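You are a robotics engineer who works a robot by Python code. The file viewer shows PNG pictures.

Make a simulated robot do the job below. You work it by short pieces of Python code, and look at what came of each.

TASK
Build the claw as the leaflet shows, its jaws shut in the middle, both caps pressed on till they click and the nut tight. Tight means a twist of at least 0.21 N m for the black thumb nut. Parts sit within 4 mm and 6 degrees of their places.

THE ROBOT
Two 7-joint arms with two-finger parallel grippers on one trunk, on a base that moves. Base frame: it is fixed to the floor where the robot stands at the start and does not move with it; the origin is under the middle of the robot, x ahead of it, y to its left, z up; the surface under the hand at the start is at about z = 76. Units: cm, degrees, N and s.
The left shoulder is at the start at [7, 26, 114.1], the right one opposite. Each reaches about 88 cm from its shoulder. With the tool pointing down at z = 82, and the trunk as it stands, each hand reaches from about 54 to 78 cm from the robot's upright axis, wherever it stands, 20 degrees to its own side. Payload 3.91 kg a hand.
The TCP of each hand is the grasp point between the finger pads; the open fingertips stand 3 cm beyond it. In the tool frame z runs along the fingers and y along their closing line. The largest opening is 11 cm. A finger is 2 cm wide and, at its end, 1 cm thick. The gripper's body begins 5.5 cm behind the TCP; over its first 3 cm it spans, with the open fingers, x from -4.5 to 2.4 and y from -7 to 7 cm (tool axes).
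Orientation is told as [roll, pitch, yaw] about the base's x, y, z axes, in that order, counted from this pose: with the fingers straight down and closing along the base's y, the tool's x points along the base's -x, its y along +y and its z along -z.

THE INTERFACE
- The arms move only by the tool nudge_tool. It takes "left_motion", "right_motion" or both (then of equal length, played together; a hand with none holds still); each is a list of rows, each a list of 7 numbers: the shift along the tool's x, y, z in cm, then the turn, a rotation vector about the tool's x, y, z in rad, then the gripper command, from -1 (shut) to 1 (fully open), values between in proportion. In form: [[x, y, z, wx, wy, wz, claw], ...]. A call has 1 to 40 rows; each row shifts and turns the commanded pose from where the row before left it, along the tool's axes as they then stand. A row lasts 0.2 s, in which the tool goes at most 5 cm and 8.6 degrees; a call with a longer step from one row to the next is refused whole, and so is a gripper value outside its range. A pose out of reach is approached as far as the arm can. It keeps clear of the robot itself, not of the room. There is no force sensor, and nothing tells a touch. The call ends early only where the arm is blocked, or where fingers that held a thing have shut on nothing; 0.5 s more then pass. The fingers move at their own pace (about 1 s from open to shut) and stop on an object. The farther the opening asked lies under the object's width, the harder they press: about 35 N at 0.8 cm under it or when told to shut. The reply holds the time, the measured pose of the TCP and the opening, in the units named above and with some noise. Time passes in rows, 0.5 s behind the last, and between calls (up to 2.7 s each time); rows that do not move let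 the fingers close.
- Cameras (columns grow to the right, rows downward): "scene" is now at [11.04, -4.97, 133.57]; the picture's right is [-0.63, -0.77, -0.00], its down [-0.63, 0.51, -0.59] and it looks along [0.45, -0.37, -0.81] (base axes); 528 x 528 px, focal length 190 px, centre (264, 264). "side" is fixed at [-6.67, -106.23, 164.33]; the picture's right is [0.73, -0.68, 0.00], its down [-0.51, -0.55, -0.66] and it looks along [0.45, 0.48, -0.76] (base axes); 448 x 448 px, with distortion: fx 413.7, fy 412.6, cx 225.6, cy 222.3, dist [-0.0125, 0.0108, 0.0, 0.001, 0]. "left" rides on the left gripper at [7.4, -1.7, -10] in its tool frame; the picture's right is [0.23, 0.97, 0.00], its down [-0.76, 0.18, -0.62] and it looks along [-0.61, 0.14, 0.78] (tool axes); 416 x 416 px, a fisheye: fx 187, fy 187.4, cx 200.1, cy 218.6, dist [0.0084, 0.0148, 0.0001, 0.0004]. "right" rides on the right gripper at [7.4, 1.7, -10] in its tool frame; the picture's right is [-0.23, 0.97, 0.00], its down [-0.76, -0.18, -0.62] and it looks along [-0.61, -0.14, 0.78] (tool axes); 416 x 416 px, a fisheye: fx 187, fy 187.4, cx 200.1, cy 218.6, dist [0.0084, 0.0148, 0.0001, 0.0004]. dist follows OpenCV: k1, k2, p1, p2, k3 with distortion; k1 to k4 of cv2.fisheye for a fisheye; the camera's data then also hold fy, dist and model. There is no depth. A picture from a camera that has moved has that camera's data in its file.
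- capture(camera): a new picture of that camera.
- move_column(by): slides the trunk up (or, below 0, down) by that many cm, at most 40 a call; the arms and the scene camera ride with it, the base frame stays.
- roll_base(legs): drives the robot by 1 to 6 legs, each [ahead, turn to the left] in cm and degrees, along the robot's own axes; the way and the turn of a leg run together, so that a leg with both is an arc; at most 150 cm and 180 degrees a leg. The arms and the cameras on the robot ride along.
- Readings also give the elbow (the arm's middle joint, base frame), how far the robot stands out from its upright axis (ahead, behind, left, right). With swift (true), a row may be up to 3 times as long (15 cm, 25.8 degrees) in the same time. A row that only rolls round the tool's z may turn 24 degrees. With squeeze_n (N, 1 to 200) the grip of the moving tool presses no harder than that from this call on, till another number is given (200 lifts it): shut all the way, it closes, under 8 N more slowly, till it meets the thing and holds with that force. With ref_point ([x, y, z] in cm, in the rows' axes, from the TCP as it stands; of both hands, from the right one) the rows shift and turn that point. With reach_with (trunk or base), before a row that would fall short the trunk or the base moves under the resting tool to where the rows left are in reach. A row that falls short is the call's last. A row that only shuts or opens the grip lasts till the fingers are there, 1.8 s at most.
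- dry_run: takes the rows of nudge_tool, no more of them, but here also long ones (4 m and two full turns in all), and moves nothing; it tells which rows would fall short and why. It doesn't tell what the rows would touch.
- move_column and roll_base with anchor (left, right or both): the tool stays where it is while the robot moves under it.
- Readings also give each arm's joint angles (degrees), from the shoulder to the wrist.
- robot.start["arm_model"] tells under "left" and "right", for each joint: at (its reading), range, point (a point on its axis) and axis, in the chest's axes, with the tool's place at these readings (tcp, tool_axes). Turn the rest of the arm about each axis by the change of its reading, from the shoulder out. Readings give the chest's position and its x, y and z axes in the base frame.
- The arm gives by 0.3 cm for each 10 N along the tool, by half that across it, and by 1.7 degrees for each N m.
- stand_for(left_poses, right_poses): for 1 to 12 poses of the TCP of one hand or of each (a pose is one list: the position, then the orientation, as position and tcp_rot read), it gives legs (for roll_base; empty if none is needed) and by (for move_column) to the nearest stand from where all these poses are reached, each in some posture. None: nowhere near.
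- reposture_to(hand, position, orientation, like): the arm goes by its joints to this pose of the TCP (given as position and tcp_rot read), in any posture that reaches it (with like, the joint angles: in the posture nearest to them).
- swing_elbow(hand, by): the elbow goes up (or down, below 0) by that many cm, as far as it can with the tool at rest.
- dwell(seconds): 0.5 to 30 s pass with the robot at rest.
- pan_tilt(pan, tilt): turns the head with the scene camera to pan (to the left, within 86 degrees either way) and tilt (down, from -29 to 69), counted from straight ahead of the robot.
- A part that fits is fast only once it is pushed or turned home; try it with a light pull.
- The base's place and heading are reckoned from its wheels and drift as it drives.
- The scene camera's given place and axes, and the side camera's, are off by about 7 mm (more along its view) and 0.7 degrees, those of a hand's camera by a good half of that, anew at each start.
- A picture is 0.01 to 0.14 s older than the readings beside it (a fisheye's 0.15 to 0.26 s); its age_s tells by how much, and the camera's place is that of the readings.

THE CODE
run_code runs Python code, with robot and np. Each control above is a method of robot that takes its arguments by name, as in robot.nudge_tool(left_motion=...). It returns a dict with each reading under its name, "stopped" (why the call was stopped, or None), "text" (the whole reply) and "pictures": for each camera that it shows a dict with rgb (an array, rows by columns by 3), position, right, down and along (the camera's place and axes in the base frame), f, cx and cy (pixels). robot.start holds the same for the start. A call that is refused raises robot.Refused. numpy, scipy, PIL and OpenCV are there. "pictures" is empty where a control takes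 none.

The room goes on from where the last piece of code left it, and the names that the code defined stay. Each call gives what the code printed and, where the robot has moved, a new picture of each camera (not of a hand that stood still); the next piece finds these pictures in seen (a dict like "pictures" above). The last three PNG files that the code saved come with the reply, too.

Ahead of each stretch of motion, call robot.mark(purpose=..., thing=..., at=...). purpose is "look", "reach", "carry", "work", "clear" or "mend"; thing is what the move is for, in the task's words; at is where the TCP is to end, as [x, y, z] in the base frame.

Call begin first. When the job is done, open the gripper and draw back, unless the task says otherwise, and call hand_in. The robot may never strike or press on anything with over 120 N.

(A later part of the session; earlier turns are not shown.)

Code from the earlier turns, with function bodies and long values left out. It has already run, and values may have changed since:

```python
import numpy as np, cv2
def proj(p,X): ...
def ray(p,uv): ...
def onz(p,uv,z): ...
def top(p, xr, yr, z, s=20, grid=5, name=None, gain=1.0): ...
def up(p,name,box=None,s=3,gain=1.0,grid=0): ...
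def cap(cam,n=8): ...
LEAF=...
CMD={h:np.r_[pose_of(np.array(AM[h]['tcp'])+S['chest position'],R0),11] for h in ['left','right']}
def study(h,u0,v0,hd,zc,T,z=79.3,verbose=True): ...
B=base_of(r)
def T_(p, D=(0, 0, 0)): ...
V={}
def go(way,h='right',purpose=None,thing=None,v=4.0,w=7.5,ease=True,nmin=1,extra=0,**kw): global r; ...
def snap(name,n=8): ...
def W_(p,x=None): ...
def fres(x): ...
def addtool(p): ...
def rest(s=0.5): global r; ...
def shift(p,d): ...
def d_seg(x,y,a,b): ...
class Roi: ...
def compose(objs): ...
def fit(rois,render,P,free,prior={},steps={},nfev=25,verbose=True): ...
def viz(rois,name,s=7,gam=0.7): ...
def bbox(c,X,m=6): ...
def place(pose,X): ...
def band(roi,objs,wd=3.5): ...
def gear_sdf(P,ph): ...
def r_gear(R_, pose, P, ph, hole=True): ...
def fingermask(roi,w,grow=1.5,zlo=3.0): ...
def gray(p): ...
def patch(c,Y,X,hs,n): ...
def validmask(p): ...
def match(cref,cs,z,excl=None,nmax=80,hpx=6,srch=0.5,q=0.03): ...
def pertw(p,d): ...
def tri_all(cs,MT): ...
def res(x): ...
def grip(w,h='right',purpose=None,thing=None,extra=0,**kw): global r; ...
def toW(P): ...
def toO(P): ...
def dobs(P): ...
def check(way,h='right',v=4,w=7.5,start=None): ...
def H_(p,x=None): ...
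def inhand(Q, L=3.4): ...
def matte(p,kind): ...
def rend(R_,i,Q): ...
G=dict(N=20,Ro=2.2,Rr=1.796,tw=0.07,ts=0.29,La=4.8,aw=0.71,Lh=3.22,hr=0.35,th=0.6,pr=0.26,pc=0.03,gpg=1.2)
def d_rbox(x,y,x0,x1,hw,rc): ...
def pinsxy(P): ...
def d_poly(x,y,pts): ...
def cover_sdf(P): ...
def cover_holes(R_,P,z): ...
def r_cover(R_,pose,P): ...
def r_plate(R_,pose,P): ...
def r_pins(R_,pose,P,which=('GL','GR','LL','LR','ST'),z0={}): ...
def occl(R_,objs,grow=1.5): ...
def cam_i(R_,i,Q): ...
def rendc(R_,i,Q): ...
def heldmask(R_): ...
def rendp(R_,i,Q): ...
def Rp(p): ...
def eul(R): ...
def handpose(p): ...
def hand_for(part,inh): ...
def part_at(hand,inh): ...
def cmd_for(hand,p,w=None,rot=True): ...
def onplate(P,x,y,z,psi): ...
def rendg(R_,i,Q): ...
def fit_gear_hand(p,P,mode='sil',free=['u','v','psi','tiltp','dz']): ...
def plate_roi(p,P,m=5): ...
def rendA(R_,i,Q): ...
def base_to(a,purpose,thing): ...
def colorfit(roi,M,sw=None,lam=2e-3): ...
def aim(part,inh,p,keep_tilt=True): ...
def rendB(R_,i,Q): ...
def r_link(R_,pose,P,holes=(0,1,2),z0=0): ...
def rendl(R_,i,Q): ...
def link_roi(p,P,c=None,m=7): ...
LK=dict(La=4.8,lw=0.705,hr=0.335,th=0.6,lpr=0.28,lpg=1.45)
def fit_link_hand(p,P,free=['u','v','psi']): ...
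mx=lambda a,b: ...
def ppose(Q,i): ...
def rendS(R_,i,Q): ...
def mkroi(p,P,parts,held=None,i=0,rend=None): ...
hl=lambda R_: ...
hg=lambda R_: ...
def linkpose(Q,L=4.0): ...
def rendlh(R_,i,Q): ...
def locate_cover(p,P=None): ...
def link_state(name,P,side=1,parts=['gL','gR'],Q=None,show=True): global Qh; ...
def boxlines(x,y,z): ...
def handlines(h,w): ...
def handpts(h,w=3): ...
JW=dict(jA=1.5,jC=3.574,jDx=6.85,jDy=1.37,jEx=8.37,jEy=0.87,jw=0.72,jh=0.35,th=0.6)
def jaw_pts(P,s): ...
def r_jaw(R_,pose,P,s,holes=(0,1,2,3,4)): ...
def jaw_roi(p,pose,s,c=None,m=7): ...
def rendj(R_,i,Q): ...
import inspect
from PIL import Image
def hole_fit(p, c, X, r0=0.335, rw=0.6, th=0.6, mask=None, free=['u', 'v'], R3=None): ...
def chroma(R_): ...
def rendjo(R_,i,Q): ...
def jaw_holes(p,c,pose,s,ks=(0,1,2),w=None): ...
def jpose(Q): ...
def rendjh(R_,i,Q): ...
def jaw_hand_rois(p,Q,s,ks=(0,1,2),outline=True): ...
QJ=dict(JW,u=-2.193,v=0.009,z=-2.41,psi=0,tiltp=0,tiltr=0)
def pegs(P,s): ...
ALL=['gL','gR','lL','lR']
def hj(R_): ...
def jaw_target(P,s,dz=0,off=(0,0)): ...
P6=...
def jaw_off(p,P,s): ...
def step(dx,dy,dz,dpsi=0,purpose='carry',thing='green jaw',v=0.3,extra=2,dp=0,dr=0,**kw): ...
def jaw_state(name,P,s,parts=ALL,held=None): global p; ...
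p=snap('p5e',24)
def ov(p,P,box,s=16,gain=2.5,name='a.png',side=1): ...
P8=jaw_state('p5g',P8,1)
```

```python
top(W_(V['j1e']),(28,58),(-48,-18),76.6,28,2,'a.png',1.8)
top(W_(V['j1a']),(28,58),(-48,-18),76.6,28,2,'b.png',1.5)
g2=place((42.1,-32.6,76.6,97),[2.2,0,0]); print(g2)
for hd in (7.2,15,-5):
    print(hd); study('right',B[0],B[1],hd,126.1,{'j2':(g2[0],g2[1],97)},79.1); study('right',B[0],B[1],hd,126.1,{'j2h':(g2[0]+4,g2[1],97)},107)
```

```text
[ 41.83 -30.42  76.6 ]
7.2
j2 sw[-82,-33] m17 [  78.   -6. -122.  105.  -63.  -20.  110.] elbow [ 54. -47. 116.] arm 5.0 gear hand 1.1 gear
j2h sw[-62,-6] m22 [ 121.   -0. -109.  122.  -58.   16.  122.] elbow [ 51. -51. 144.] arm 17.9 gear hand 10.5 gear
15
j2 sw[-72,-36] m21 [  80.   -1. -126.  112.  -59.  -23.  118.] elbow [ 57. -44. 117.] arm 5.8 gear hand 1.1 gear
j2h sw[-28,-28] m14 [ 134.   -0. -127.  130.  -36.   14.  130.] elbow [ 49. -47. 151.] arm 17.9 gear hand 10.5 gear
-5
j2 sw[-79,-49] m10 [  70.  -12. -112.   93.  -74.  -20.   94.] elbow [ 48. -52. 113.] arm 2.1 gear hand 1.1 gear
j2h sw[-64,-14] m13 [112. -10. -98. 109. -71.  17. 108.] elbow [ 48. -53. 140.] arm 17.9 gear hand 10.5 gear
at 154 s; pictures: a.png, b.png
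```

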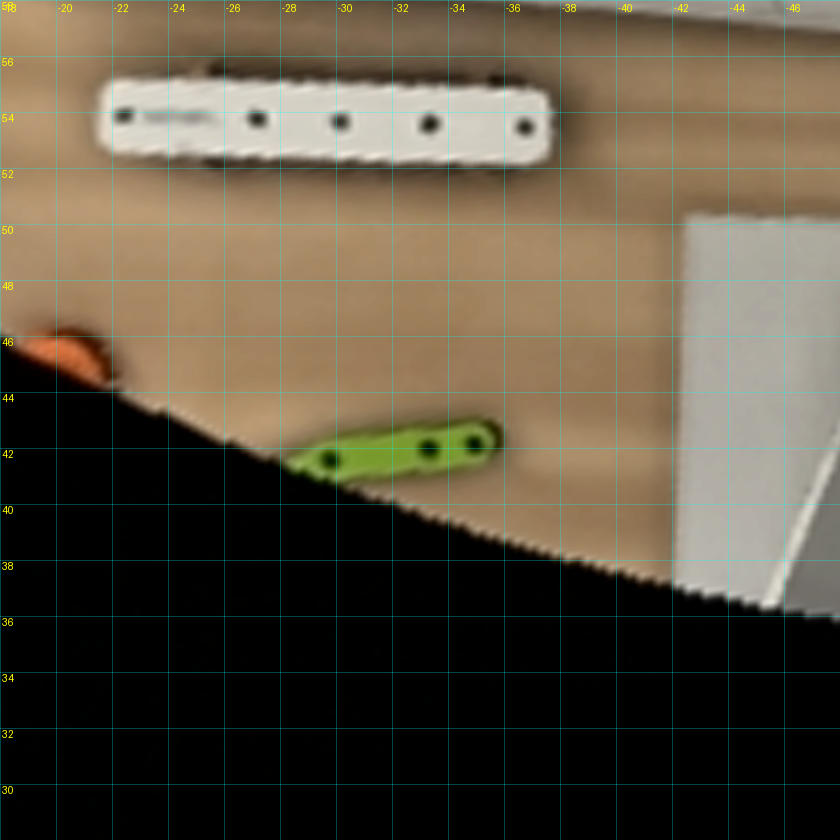

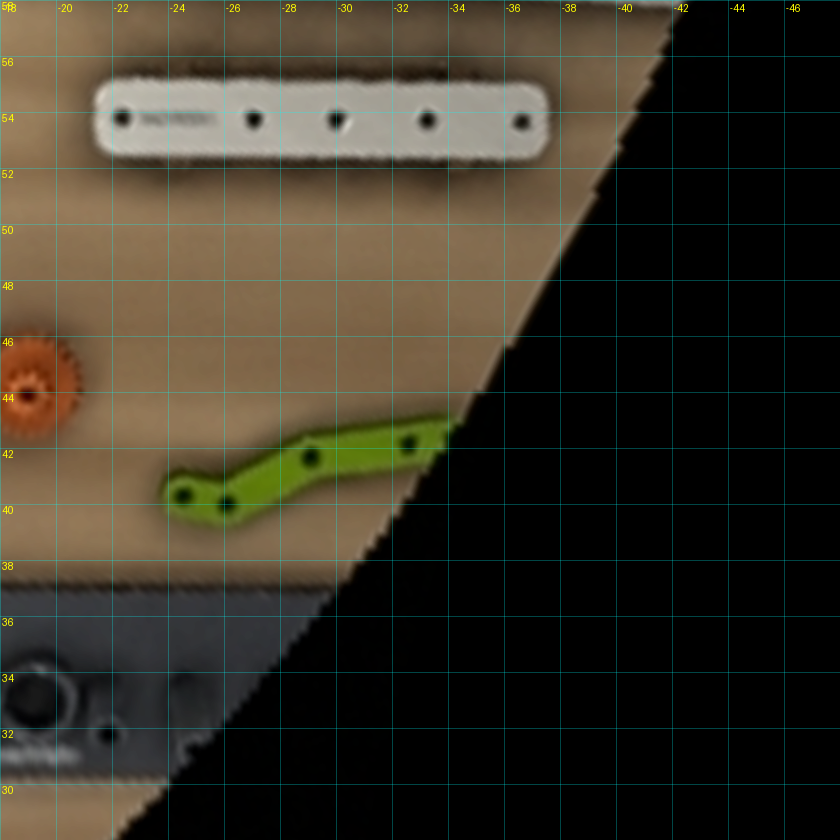

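```python
grip(1.75,purpose='clear',thing='green jaw')
c0=CMD['right'].copy()
way=[c0+[0,0,1.0,0,0,0,0],c0+[0,0,2.6,0,0,0,0],[72,-70.5,89,-10,0.5,0,2.4]]
if check(way):
    go(way,purpose='clear',thing='green jaw',v=2.0,extra=2); p=snap('p5h',12); up(p,'a.png',(110,70,270,230),6,gain=1.6)
```

```text
grip 1.73 None 154.4 [-0.24 -0.37 -0.25  0.01 -0.65 -0.43]
arm (np.float64(2.3), 'wall', [73.0, -69.0, 82.0]) hand (np.float64(2.1), 'claw', [73.0, -69.0, 82.0]) q [  92.   42. -120.   71.  -62.   10.  137.] (3, 'every row is in reach')
8 rows; stopped None t 156.4 cmd [ 72.  -70.5  89.  -10.    0.5   0.    2.4] err [-0.03 -0.39 -0.28  0.1  -0.6   0.  ] w 2.54 q [90.6, 42.1, -118.5, 69.3, -63.7, 10.1, 136.3] zc 126.07
p5h cam-derived err [-0.158, -0.274, -0.116, 0.116, -0.627, 0.009]
at 156 s; pictures: scene, right, side, a.png
```

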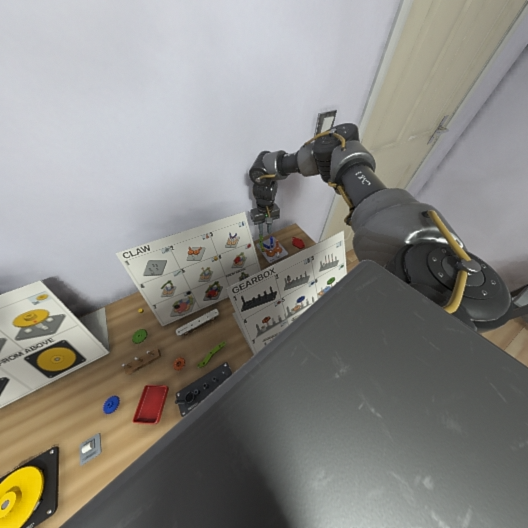

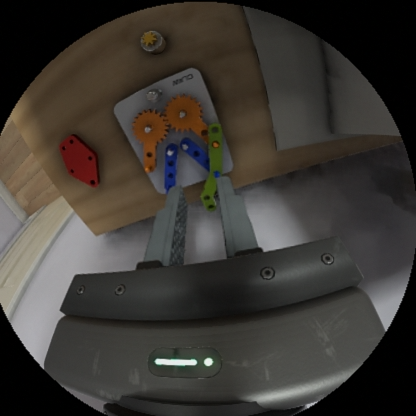

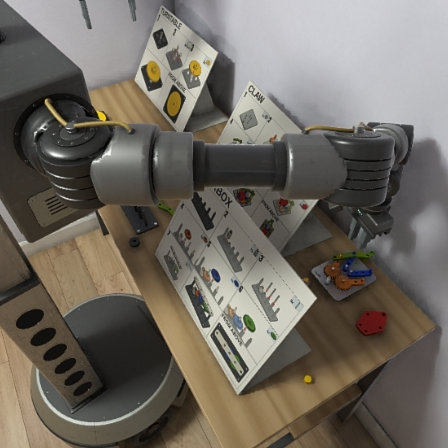

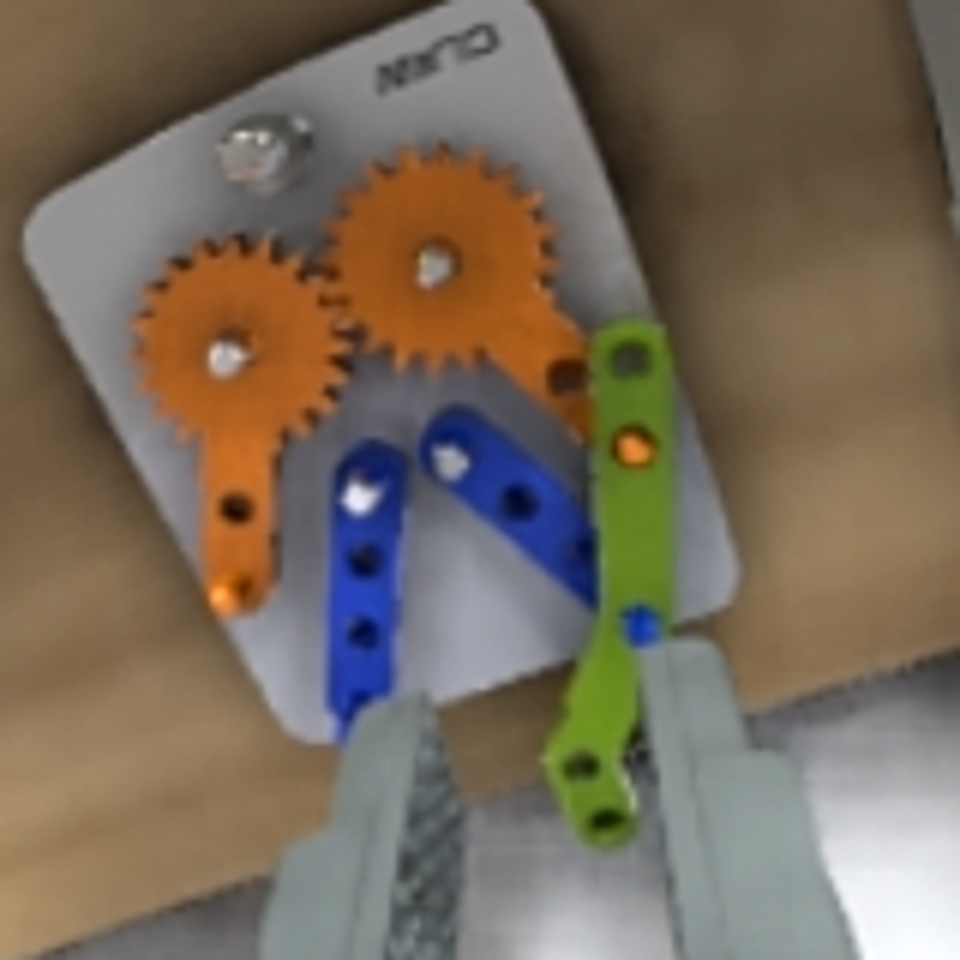

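```python
def jaw_on(pp,Q,n):
    po=onplate(pp,Q['j%sx'%n],Q['j%sy'%n],Q['j%sz'%n],Q['psij'+n]); po[4]=Q.get('tiltj'+n,0); return po
def rendT(R_,i,Q):
    R_.setcam(W_(R_.p)); pp=ppose(Q,i); ps=(pp['u'],pp['v'],pp['z'],pp['psi']); o=r_plate(R_,ps,Q); z0={}; pg=[]
    GG=dict(G,**{k[2:]:v for k,v in Q.items() if k.startswith('G_')}); LL=dict(LK,**{k[2:]:v for k,v in Q.items() if k.startswith('L_')})
    gs=[];ls=[];js=[]
    for s,sg in(('L',1),('R',-1)):
        j='j'+s in R_.parts
        g=r_gear(R_,onplate(pp,Q['g%sx'%s],sg*2+Q['g%sy'%s],Q['g%sz'%s],Q['psi'+s]),GG,4.5,False)
        if j: g[1]=[R_.cyl((4.8,0),GG['pr'],0.6,GG['gpg']),R_.disc((4.8,0),GG['pr'],GG['gpg'])]
        gs.append(g); ls.append(r_link(R_,onplate(pp,3.4+Q['l%sx'%s],sg*0.9+Q['l%sy'%s],Q['l%sz'%s],Q['psil'+s]),LL,(1,2),0.6 if j else 0))
        if j: js.append(r_jaw(R_,jaw_on(pp,Q,s),dict(JW,**{k[2:]:v for k,v in Q.items() if k.startswith('J_')}),-sg)[0])
    for grp in(gs,ls): o.append(mx(grp[0][0],grp[-1][0])); pg.append(mx(grp[0][1][:2],grp[-1][1][:2]))
    for k in ALL: z0[k.upper()]=0.6
    return o+js+pg+r_pins(R_,ps,Q,z0=z0)
def mkT(p,P,parts,held=None,i=0,rend=None):
    pp=ppose(P,i); X=place((pp['u'],pp['v'],pp['z'],pp['psi']),[[-4.4,5.3,-.7],[-4.4,-5.3,-.7],[8.8,5.3,0],[8.8,-5.3,0],[13.2,1.6,1.2],[13.2,-1.6,1.2],[-4.6,0,3.5],[2,5.6,1.2],[2,-5.6,1.2]])
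    R_=Roi(p,bbox(W_(p),X,7)); R_.parts=parts; w=band(R_,(rend or rendT)(R_,i,P),4)*fingermask(R_,p['w'],2)*(R_.uv[...,1]<250)*(np.hypot(R_.uv[...,0]-200,R_.uv[...,1]-218)<212)
    if held: R_.setcam(H_(p)); w=w*occl(R_,held(R_),2)
    R_.w=w; return R_
P9=dict(P8,jLx=4.3,jLy=4.05,jLz=1.2,psijL=-17.3,tiltjL=0,jRx=4.25,jRy=-4.3,jRz=1.2,psijR=18.5,tiltjR=0); PARTS=ALL+['jL']
for it in range(2):
    R_=mkT(p,P9,PARTS); P9=fit([R_],rendT,P9,['u','v','z','psi']+(['jLx','jLy','psijL'] if it else []))
R_=mkT(p,P9,PARTS)
P9=fit([R_],rendT,P9,['u','v','z','psi','psiL','psiR','psilL','psilR','gLx','gLy','gRx','gRy','lLx','lRx','lLy','lRy','jLx','jLy','psijL','jLz']); viz([R_],'a.png',6)
for s in(1,-1):
    gp,lp=pegs(P9,s); d=lp-gp; print(gp,lp,np.linalg.norm(d),np.degrees(np.arctan2(d[1],d[0])))
hp=handpts('right') if handpts.__code__.co_argcount==1 else None
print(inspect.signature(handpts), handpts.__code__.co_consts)
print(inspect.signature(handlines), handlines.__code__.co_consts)
```

```text
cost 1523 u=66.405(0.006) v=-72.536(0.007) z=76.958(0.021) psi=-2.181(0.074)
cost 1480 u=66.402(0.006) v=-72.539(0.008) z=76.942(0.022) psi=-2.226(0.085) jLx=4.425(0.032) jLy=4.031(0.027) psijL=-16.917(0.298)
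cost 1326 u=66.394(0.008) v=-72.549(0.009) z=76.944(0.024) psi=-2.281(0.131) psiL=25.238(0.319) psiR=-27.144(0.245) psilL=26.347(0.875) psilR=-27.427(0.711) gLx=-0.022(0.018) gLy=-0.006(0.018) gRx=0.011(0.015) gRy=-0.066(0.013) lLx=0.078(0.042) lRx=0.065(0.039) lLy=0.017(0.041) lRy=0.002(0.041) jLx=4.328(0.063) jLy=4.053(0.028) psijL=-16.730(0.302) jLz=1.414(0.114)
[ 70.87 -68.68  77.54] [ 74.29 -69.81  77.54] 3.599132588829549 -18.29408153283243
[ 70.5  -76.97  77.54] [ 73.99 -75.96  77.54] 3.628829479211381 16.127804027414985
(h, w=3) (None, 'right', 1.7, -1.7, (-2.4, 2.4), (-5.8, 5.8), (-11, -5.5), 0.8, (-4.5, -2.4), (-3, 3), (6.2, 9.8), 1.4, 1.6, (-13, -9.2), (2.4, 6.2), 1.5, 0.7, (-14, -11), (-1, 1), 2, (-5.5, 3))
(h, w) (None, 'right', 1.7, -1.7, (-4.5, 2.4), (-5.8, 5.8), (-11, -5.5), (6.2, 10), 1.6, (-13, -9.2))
at 156 s; pictures: a.png
```

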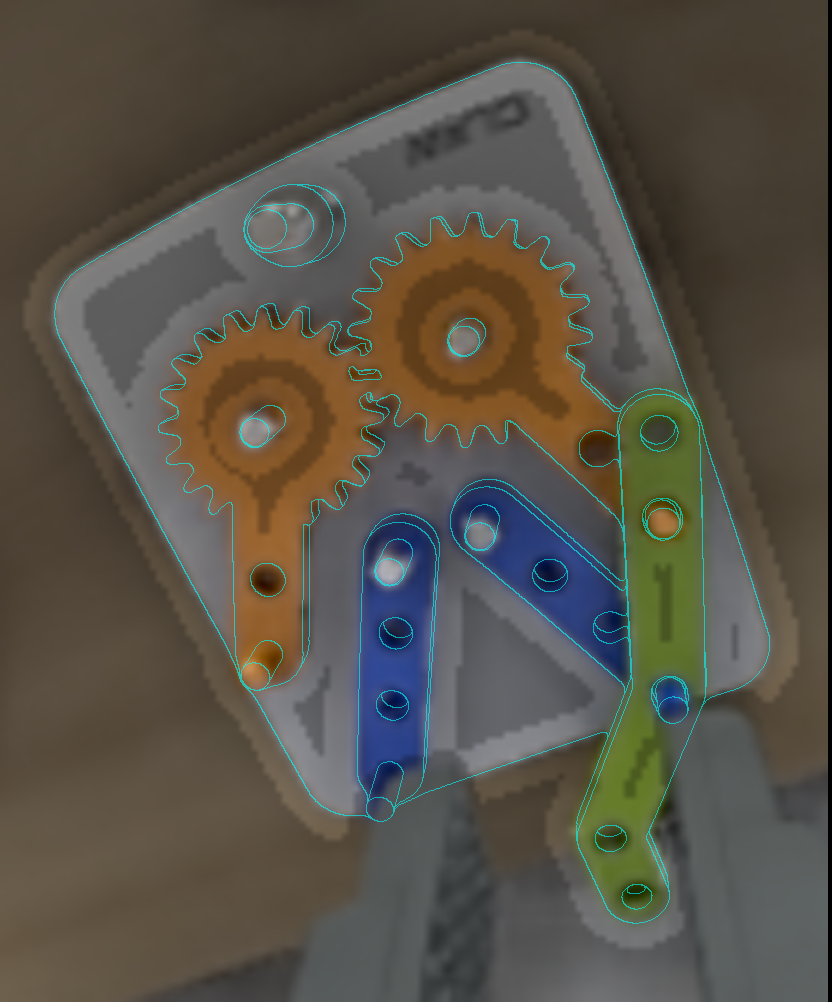

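```python
way=[[66,-69,96,2,0.3,0,3.2],[58,-56,101,35,0,0,3.2],[52,-38,101,75,-1,0,3.2],[43,-30,97,94,-2,0,3.2],[41.8,-29.6,91,96.5,-2,0,3.2]]
ok=check(way)
check(way+[[41.8,-30.6,83,96.5,-2,0,3.2],[41.8,-30.7,79.3,96.5,-2,0,2.4]])
```

```text
arm (np.float64(4.0), 'wall', [71.0, -70.0, 90.0]) hand (np.float64(2.9), 'claw', [67.0, -69.0, 95.0]) q [  93.   -8. -113.  117.  -70.   -7.  124.] (17, 'every row is in reach')
arm (np.float64(4.0), 'wall', [71.0, -70.0, 90.0]) hand (np.float64(1.1), 'gear', [42.0, -31.0, 79.0]) q [  79.   -8. -124.  105.  -63.  -18.  112.] (20, 'every row is in reach')
at 156 s; pictures: scene, side
```

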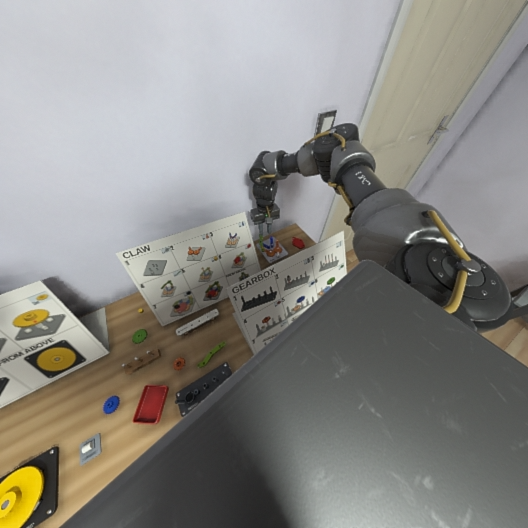

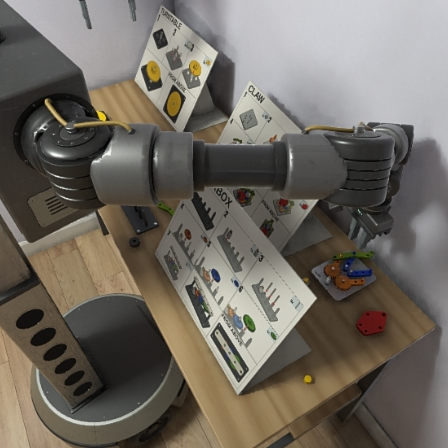

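```python
way=[[64,-69.5,96.5,3,0.3,0,3.2],[57.5,-56,101.5,35,0,0,3.2],[52.5,-38,101.5,75,-1,0,3.2],[43.5,-29.8,97,94,-2,0,3.2],[41.8,-29.4,90,96.5,-2,0,3.2]]
if check(way):
    go(way,purpose='reach',thing='green jaw',extra=2); p=snap('j2a',8); s=cap('scene',6); up(s,'a.png',(140,190,300,400),5,gain=1.3); up(p,'b.png',None,2,gain=1.3)
```

```text
arm (np.float64(4.1), 'wall', [71.0, -70.0, 90.0]) hand (np.float64(3.4), 'claw', [71.0, -70.0, 90.0]) q [  91.   -8. -114.  116.  -70.   -8.  123.] (18, 'every row is in reach')
21 rows; stopped None t 160.7 cmd [ 41.8 -29.4  90.   96.5  -2.    0.    3.2] err [-0.25 -0.49  0.    0.3   0.1   0.4 ] w 3.16 q [93.2, -9.1, -115.9, 116.7, -66.1, -7.3, 123.5] zc 126.2
j2a cam-derived err [-0.172, -0.701, 0.016, 0.321, 0.071, 0.294]
at 161 s; pictures: scene, right, side, a.png, b.png
```

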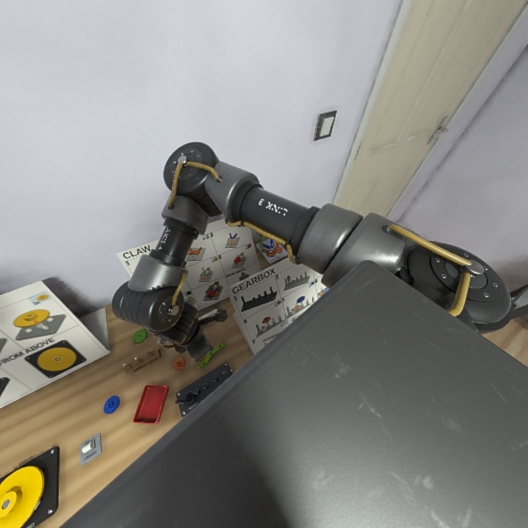

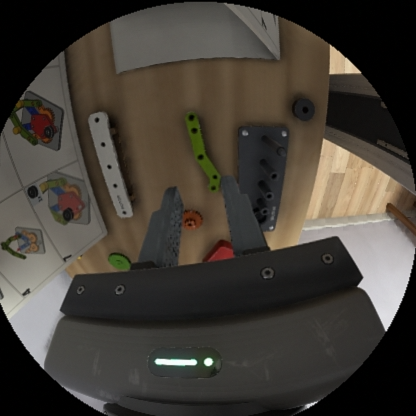

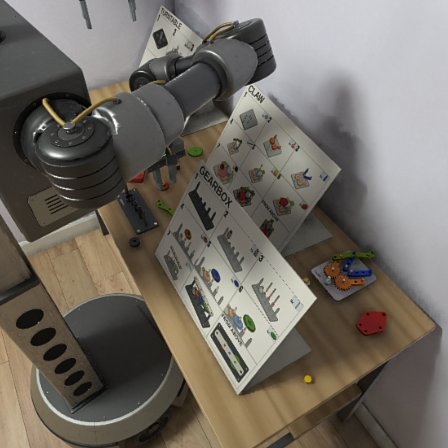

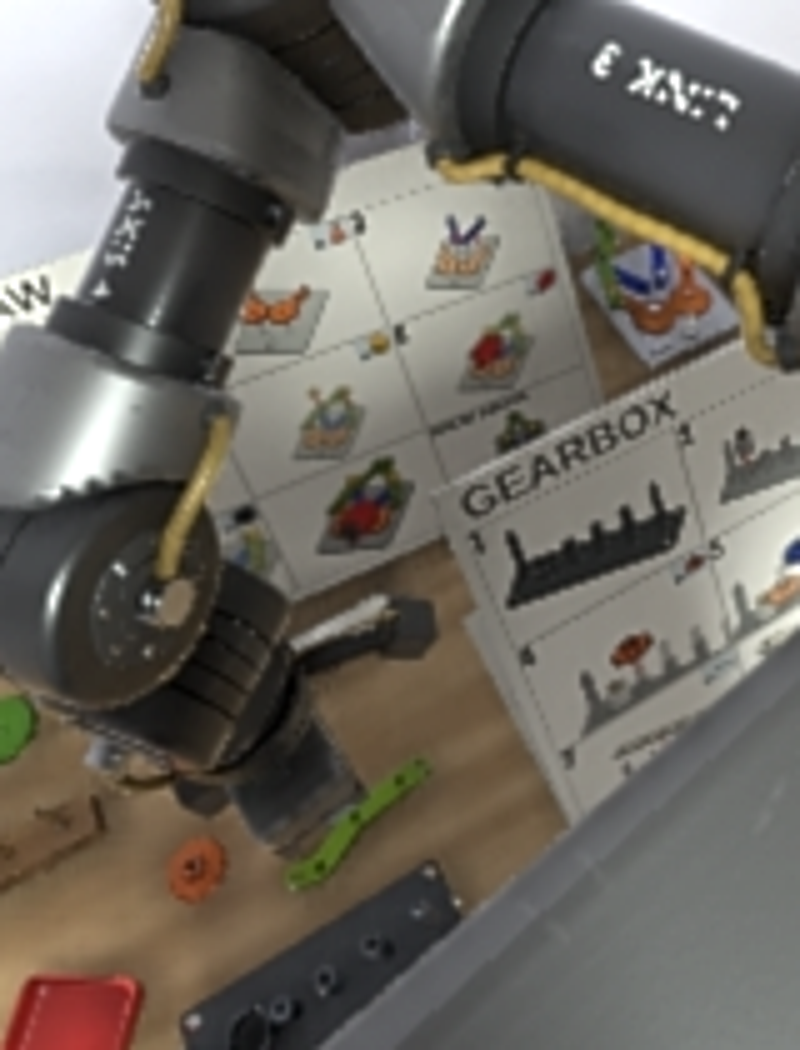

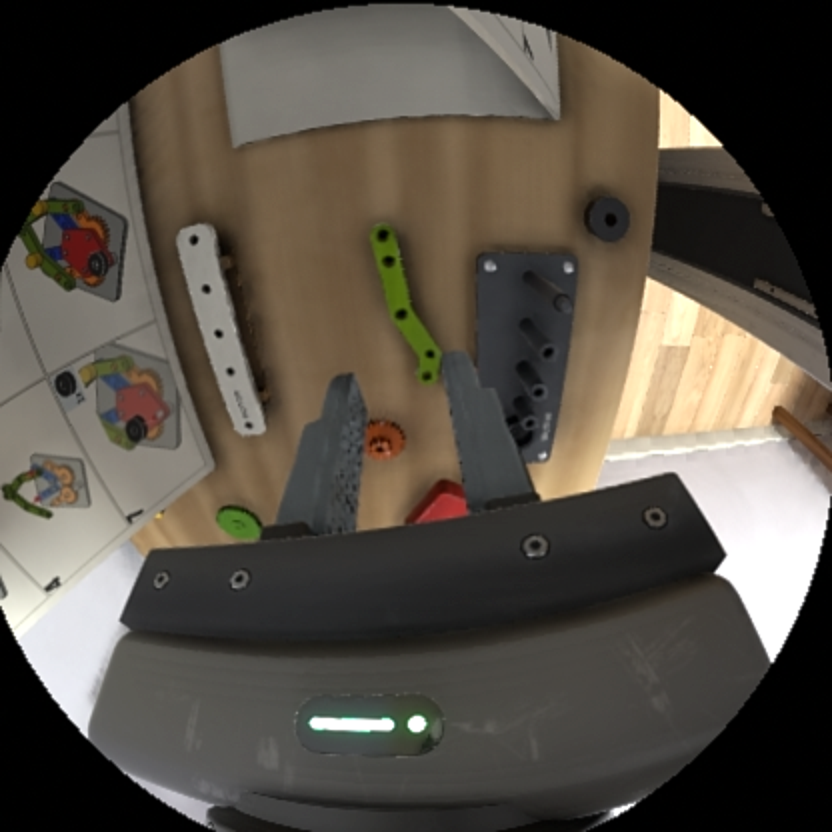

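```python
c=W_(p)
for px in [(383,235),(389,261),(401,314),(430,354),(426,376)]: print(onz(c,np.array(px)/2-0.25,76.6))
print('foot edge',[onz(c,np.array(px)/2,76.1) for px in[(234,147),(400,119),(560,119)]])
b=onz(c,np.array((530,277))/2,76.6); print('post base',b)
for z in(80,81,82,83,84): print(z,onz(c,np.array((563,303))/2,z))
print('nut',onz(c,np.array((610,220))/2,77.2))
# board edge: intersect with board plane
L=LEAF['gear']; n=np.cross(L[1]-L[0],L[2]-L[0])
def onplane(c,px,X0,n): d=ray(c,np.array(px,float)); return c['position']+d*((X0-c['position'])@n)/(d@n)
print('board edge',[onplane(c,np.array(px)/2,L[0],n) for px in[(451,9),(500,62),(553,118)]])
cs=T_(s); print(cs['position'])
print('scene board edge',[onplane(cs,np.array(px)/5+[140,190],L[0],n) for px in[(430,495),(500,650),(575,815)]])
print('cam housing',[onz(cs,np.array(px)/5+[140,190],z) for px in[(438,630),(432,602)] for z in(100,103)], 'lens',c['position'])
Bp=onz(c,np.array((389,261))/2-0.25,76.6)
h=jaw_holes(p,c,(Bp[0],Bp[1],76.6,96.5),1,(0,1,2,3,4))
```

```text
[ 42.23 -34.85  76.6 ]
[ 42.07 -33.2   76.6 ]
[ 41.73 -29.67  76.6 ]
[ 40.1  -26.66  76.6 ]
[ 40.49 -25.01  76.6 ]
foot edge [array([ 50.39, -42.14,  76.1 ]), array([ 40.43, -41.77,  76.1 ]), array([ 30.96, -41.72,  76.1 ])]
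post base [ 33.28 -31.57  76.6 ]
80 [ 32.34 -30.85  80.  ]
81 [ 32.78 -31.17  81.  ]
82 [ 33.21 -31.49  82.  ]
83 [ 33.64 -31.81  83.  ]
84 [ 34.07 -32.12  84.  ]
nut [ 28.11 -35.53  77.2 ]
board edge [array([ 39.25, -41.77,  90.23]), array([ 37.38, -41.47,  86.99]), array([ 32.2 , -41.37,  78.07])]
[ 20.44 -37.21 145.62]
scene board edge [array([ 45.84, -41.56, 101.57]), array([ 40.18, -41.55,  91.82]), array([ 32.71, -41.56,  78.96])]
cam housing [array([ 39.71, -38.77, 100.  ]), array([ 38.44, -38.67, 103.  ]), array([ 41.18, -39.16, 100.  ]), array([ 39.82, -39.03, 103.  ])] lens [ 40.88 -37.15  99.74]
[[42.26, -34.86, 76.6], [42.112, -33.207, 76.6], [41.727, -29.678, 76.6], [40.118, -26.63, 76.6], [40.46, -25.033, 76.6]] psi 95.88 AB 1.659 BC 3.550 AC 5.209
at 161 s; pictures: none, as the robot has not moved
```

```python
g_=place((42.1,-33.22,76.6,96),[2.2,0,0])
t=cmd_for([g_[0],g_[1],80.6,96,-1.2,0],p,2.8); print(t)
way=[t+[0,0.2,3,0,-0.4,0,0.2],t]
if check(way):
    go(way,purpose='reach',thing='green jaw',v=2.5,extra=2); p=snap('j2b',10); s=cap('scene',6); up(s,'a.png',(140,230,300,420),5,gain=1.3)
    h=jaw_holes(p,W_(p),(42.1,-33.22,76.6,96),1,(0,1,2,3)); print(handpose(p))
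```

```text
[ 42.04 -30.33  80.58  95.68  -1.27  -0.29   2.8 ]
arm (np.float64(6.3), 'gear', [42.0, -30.0, 81.0]) hand (np.float64(1.4), 'gear', [42.0, -30.0, 81.0]) q [  82.   -8. -125.  107.  -61.  -17.  115.] (3, 'every row is in reach')
8 rows; stopped None t 162.4 cmd [ 42.04 -30.33  80.58  95.68  -1.27  -0.29   2.8 ] err [-0.32 -0.57  0.09  0.02  0.17  0.49] w 2.86 q [82.1, -8.3, -124.7, 107.5, -60.6, -16.4, 115.1] zc 125.96
j2b cam-derived err [-0.438, -0.7, 0.127, 0.084, 0.332, 0.7]
[[42.118, -34.764, 76.6], [41.89, -33.167, 76.6], [41.523, -29.505, 76.6], [39.822, -26.472, 76.6]] psi 96.45 AB 1.613 BC 3.681 AC 5.292
[ 41.6  -31.03  80.71  95.76  -0.94   0.41]
at 162 s; pictures: scene, right, side, a.png
```

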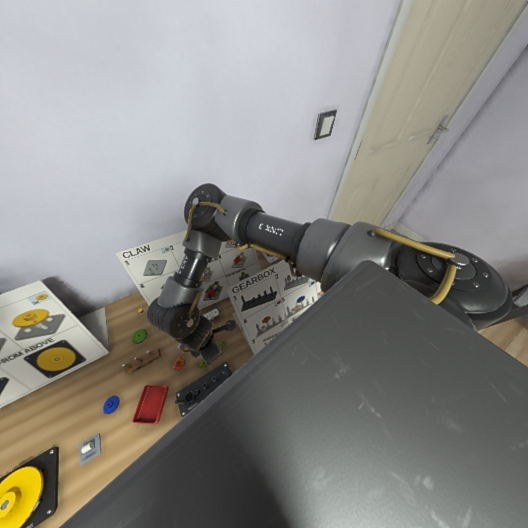

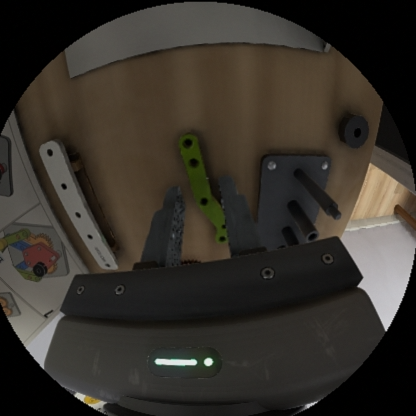

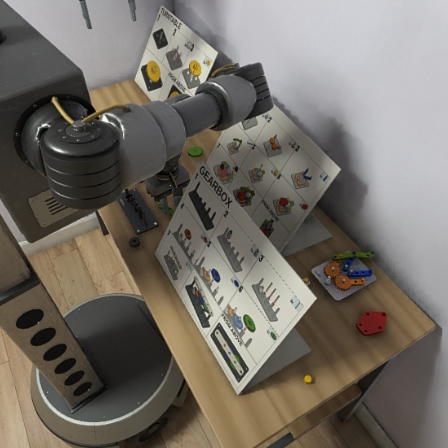

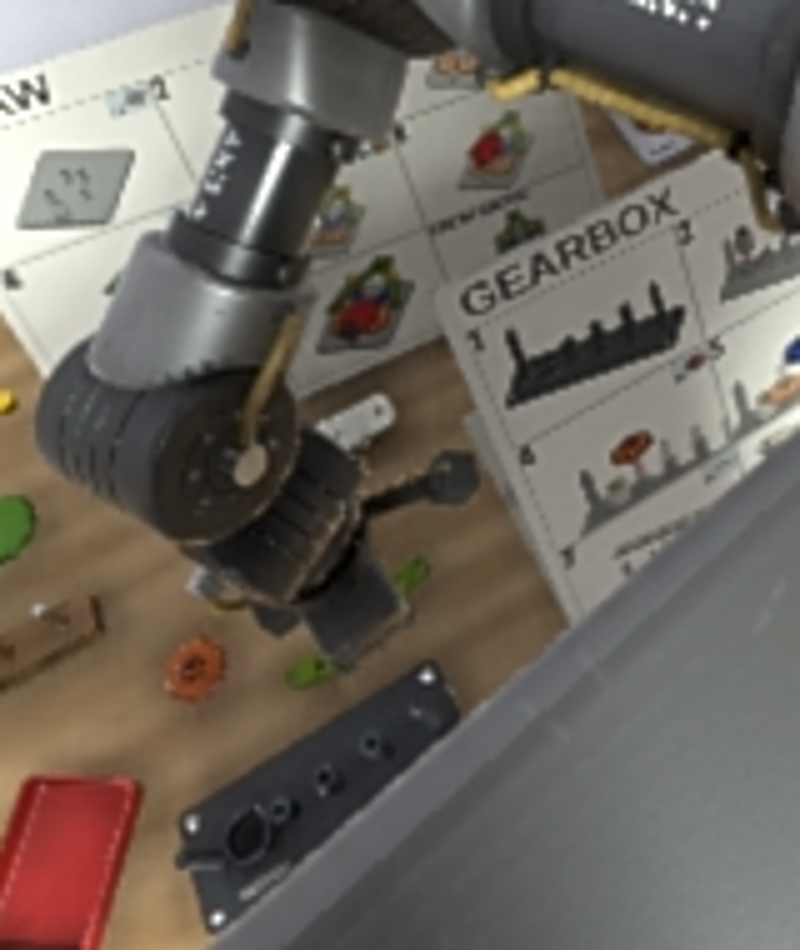

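```python
g_=place((41.92,-33.18,76.6,96.3),[2.2,0,0])
t=cmd_for([g_[0],g_[1],79.12,96.3,-0.9,0],p,2.4); print(t)
go([t],purpose='reach',thing='green jaw',v=0.8,extra=2); p=snap('j2c',10); up(p,'a.png',(140,110,260,250),7,gain=2.0)
h=jaw_holes(p,H_(p),(-2.2,0,-2.4,0),1,(0,1,2)); print(handpose(p))
```

```text
[ 42.12 -30.29  78.99  96.22  -1.23  -0.7    2.4 ]
6 rows; stopped None t 163.7 cmd [ 42.12 -30.29  78.99  96.22  -1.23  -0.7    2.4 ] err [-0.31 -0.46  0.16  0.08  0.23  0.4 ] w 2.6 q [79.1, -8.0, -124.6, 104.8, -61.4, -18.4, 112.3] zc 125.94
j2c cam-derived err [-0.189, -0.662, 0.133, 0.041, 0.13, 0.33]
[[-3.85, 0.129, -2.4], [-2.234, 0.118, -2.4], [1.444, 0.098, -2.4]] psi -0.34 AB 1.616 BC 3.679 AC 5.295
[ 41.93 -30.96  79.13  96.26  -1.1   -0.37]
at 164 s; pictures: scene, right, side, a.png
```

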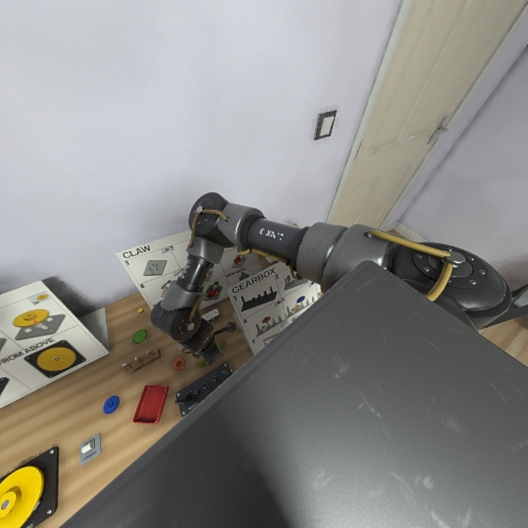

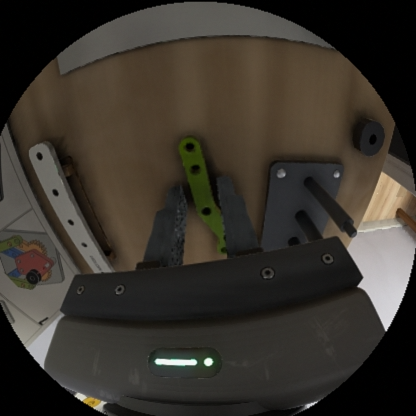

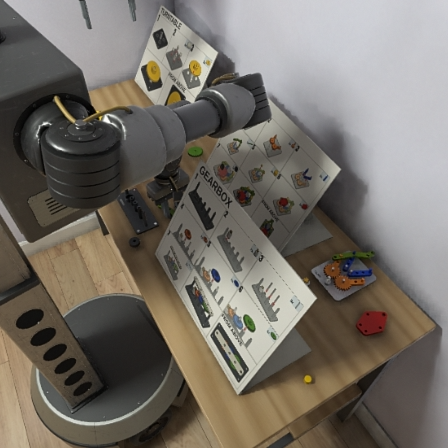

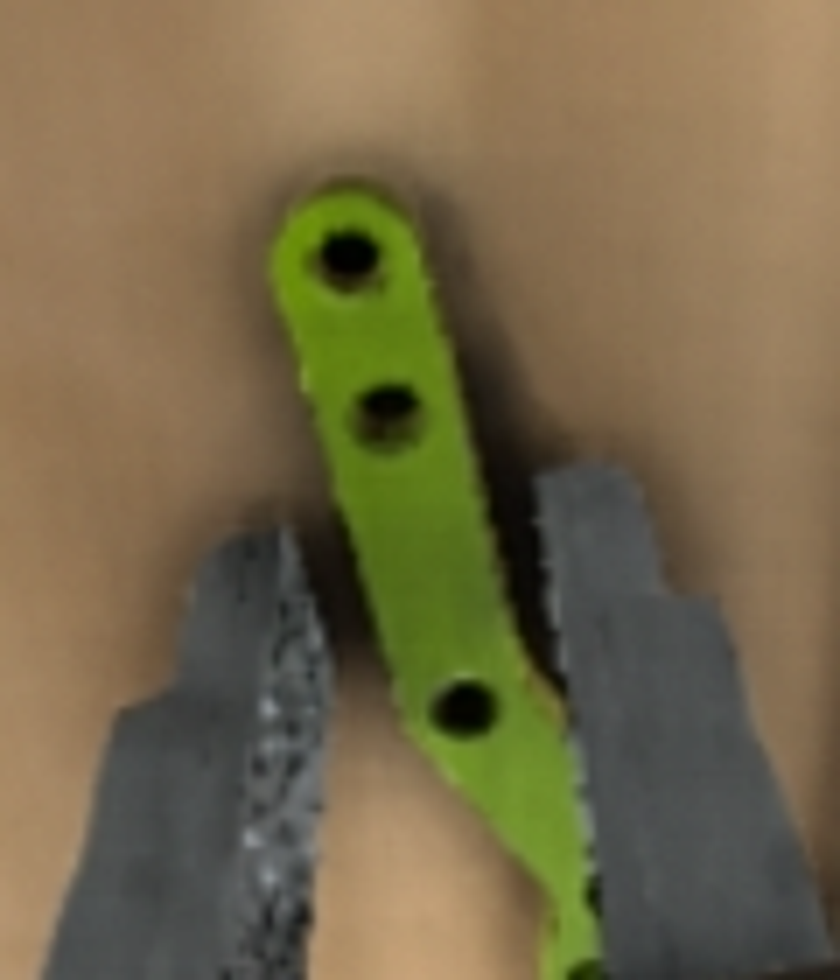

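```python
grip(0,purpose='reach',thing='green jaw',squeeze_n=20); 
p=snap('j2d',6); up(p,'a.png',(140,110,260,250),7,gain=2.0)
c0=CMD['right'].copy()
hf=hand_for(jaw_target(P9,-1),np.array([-2.2,0,-2.4,0,1.1,0.37])); print(hf)
way=[c0+[0,0.1,2.5,0,0,0,0],[42.5,-29.5,90,96,-1.5,-0.3,0],[45,-30.3,98.5,93,-1.5,0,0],[52.5,-38,102.5,75,-1,0,0],[57.5,-56,102.5,38,-0.5,0,0],[63,-71,98,21,-0.5,0,0],[hf[0]-0.3,hf[1]+2.0,88.6,hf[3],-0.5,-0.2,0]]
print(check(way))
```

```text
grip 1.32 None 164.9 [-0.32 -0.47  0.15  0.08  0.13  0.5 ]
j2d cam-derived err [-0.216, -0.668, 0.131, 0.045, 0.124, 0.368]
[ 72.68 -76.32  80.5   16.12  -1.1   -0.37]
arm (np.float64(2.6), 'wall', [72.0, -74.0, 89.0]) hand (np.float64(1.4), 'gear', [42.0, -30.0, 80.0]) q [  92.   43. -123.   64.  -62.   14.  106.] (21, 'every row is in reach')
True
at 165 s; pictures: scene, right, side, a.png
```

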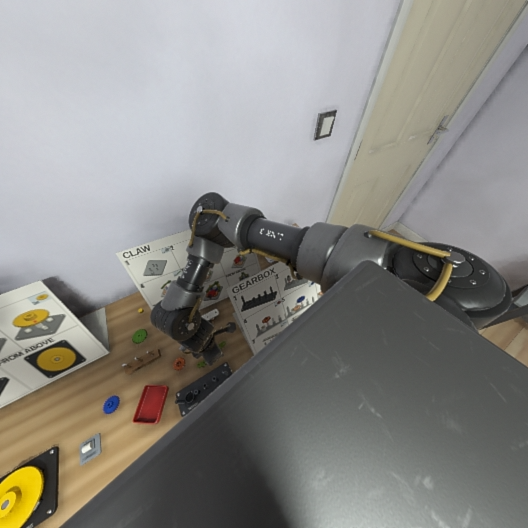

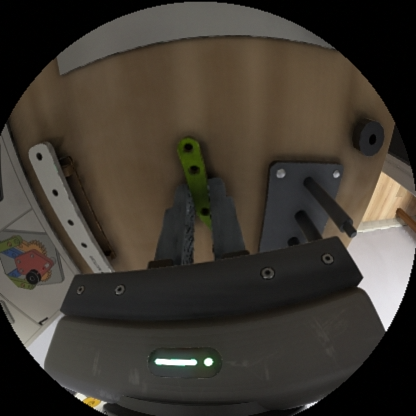

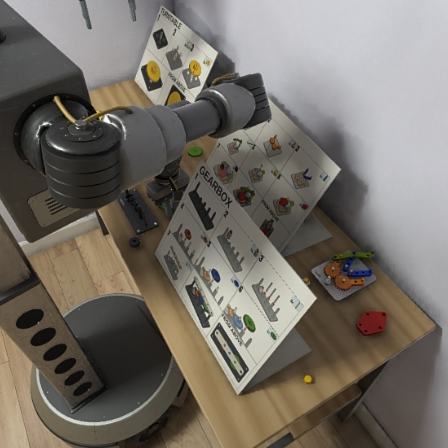

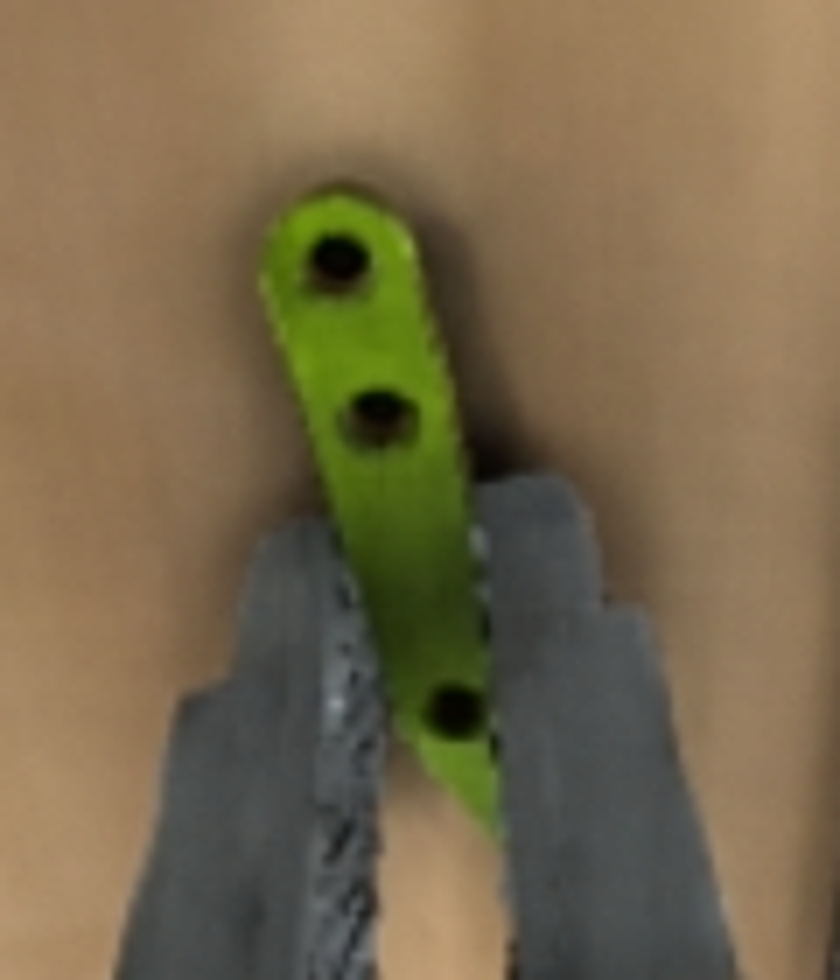

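```python
way[-2]=[63.5,-72,98,21,-0.5,0,0]; way[-1]=[hf[0]+0.1,hf[1]-1.2,88.6,hf[3],-0.55,-0.1,0]
if check(way):
    go(way,purpose='carry',thing='green jaw',extra=3); p=snap('p6a',12); up(p,'a.png',(130,70,300,240),6,gain=1.6)
```

```text
arm (np.float64(2.0), 'wall', [73.0, -78.0, 89.0]) hand (np.float64(1.4), 'gear', [42.0, -30.0, 80.0]) q [  91.   44. -125.   59.  -61.   18.  100.] (22, 'every row is in reach')
26 rows; stopped None t 170.2 cmd [ 72.78 -77.52  88.6   16.12  -0.55  -0.1    0.  ] err [-0.12 -0.42 -0.23  0.38 -0.55  0.1 ] w 1.32 q [89.9, 43.1, -122.4, 56.9, -63.1, 17.2, 98.3] zc 126.0
p6a cam-derived err [-0.194, -0.536, -0.297, 0.19, -0.554, 0.116]
at 170 s; pictures: scene, right, side, a.png
```

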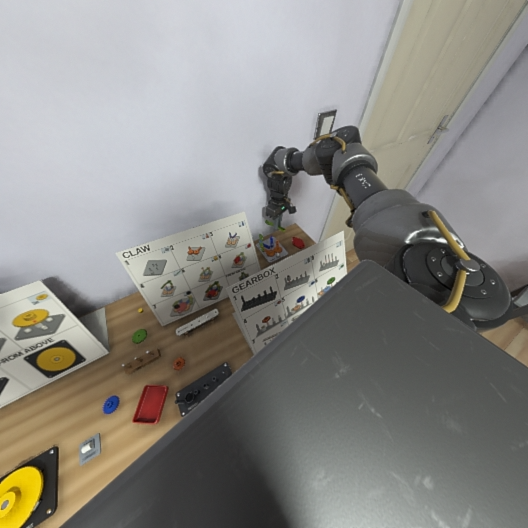

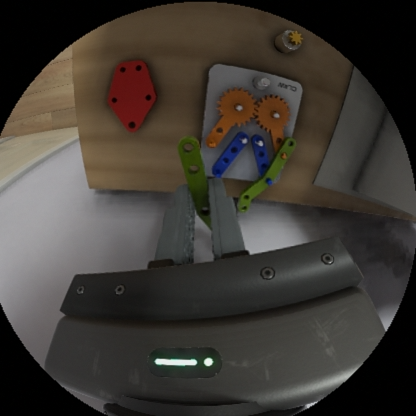

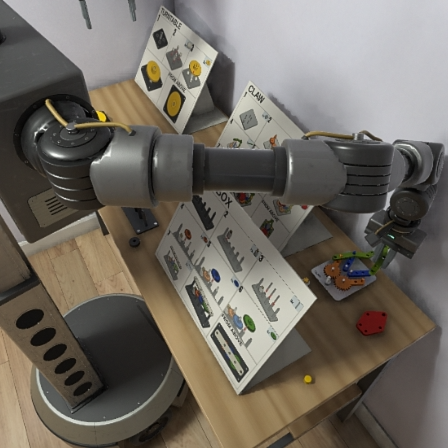

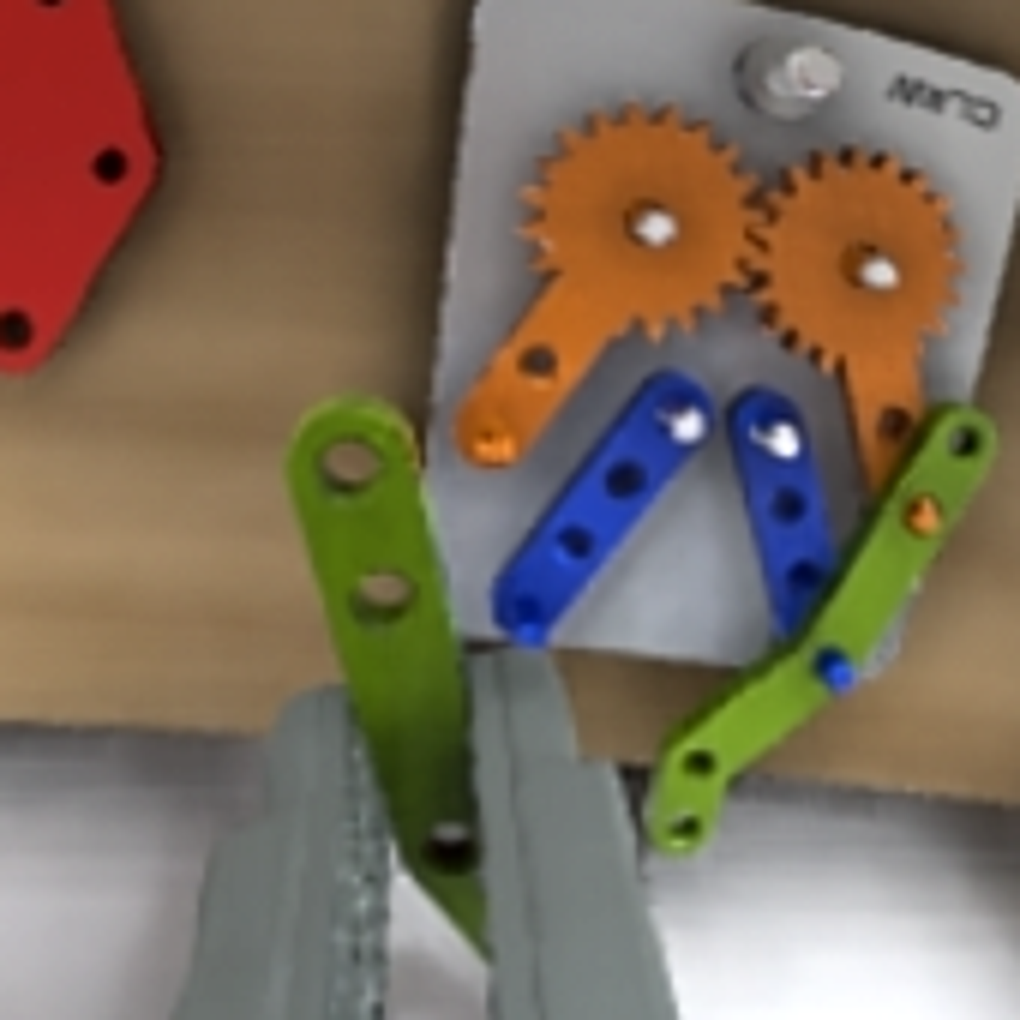

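```python
SJ=1; QJ1_=dict(QJ)
QJ=dict(JW,u=-2.2,v=0.01,z=-2.37,psi=0,tiltp=1.1,tiltr=0.3)
print('tilt sign check',Rp(jpose(QJ))@[1,0,0], part_at(np.array([0,0,0,0,-1.1,-.3]),jpose(QJ)))
rj=jaw_hand_rois(p,QJ,1,(0,1,2)); Q=fit(rj,rendjh,QJ,['u','v','psi','z']); Q=fit(rj,rendjh,dict(QJ,z=-2.43),['u','v','psi']); viz(rj,'b.png',10); Qa=Q
P=dict(P9,jLz=1.25)
for it in range(3):
    R_=mkT(p,P,PARTS,hj); P=fit([R_],rendT,P,['u','v','z','psi'],verbose=it==2)
FR=['psiL','psiR','psilL','psilR','gLx','gLy','gRx','gRy','lLx','lRx','lLy','lRy','jLx','jLy','psijL']
Pa=fit([R_],rendT,P,['u','v','z','psi']+FR); viz([R_],'a.png',6)
Q=dict(Pa,u1=P9['u'],v1=P9['v'],z1=P9['z'],psi1=P9['psi'])
Pj=fit([R_,mkT(V['p5h'],Q,PARTS,None,1)],rendT,Q,['u','v','z','psi','u1','v1','z1','psi1','jLz','tiltjL']+FR)
for PP in(Pa,Pj):
    gp,lp=pegs(PP,-1); d=lp-gp; print(gp,lp,np.linalg.norm(d),np.degrees(np.arctan2(d[1],d[0])))
    jr=jaw_target(PP,-1); jl=jaw_on(PP,PP,'L'); print('gap',np.linalg.norm(place(jr,[6.83,1.31,0])-place(jl,[6.83,-1.31,0]))-1.42,np.linalg.norm(place(jr,[8.37,.812,0])-place(jl,[8.37,-.812,0]))-1.42)
```

```text
tilt sign check [1.   0.   0.02] [-2.25 -0.   -2.33  0.01 -0.    0.  ]
cost 162 u=-2.227(0.037) v=0.013(0.016) psi=-0.393(0.496) z=-2.416(0.069)
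cost 162 u=-2.221(0.014) v=0.011(0.013) psi=-0.416(0.476)
cost 2018 u=66.411(0.005) v=-72.646(0.008) z=76.791(0.019) psi=-1.843(0.066)
cost 1577 u=66.414(0.007) v=-72.668(0.009) z=76.750(0.023) psi=-1.988(0.136) psiL=24.918(0.232) psiR=-27.405(0.286) psilL=26.065(0.687) psilR=-27.926(0.615) gLx=-0.022(0.014) gLy=0.070(0.011) gRx=-0.017(0.016) gRy=0.016(0.014) lLx=0.052(0.032) lRx=0.017(0.030) lLy=0.085(0.035) lRy=0.036(0.033) jLx=4.366(0.025) jLy=4.213(0.019) psijL=-17.030(0.237)
cost 2986 u=66.412(0.007) v=-72.653(0.009) z=76.735(0.022) psi=-1.977(0.109) u1=66.396(0.007) v1=-72.558(0.008) z1=76.954(0.022) psi1=-2.265(0.107) jLz=1.561(0.057) tiltjL=-0.999(0.470) psiL=24.855(0.184) psiR=-27.258(0.183) psilL=26.174(0.548) psilR=-27.730(0.466) gLx=-0.024(0.011) gLy=0.052(0.009) gRx=-0.004(0.011) gRy=-0.029(0.009) lLx=0.067(0.025) lRx=0.035(0.024) lLy=0.051(0.027) lRy=0.018(0.025) jLx=4.279(0.027) jLy=4.066(0.024) psijL=-16.610(0.252)
[ 70.51 -77.01  77.35] [ 73.96 -76.04  77.35] 3.5803444785774454 15.579801285565097
gap 0.428423476520841 0.4633912249549961
[ 70.53 -77.02  77.33] [ 73.98 -76.03  77.33] 3.5976065079397084 16.021036028636843
gap 0.34469127246643594 0.37869553662913713
at 170 s; pictures: b.png, a.png
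```

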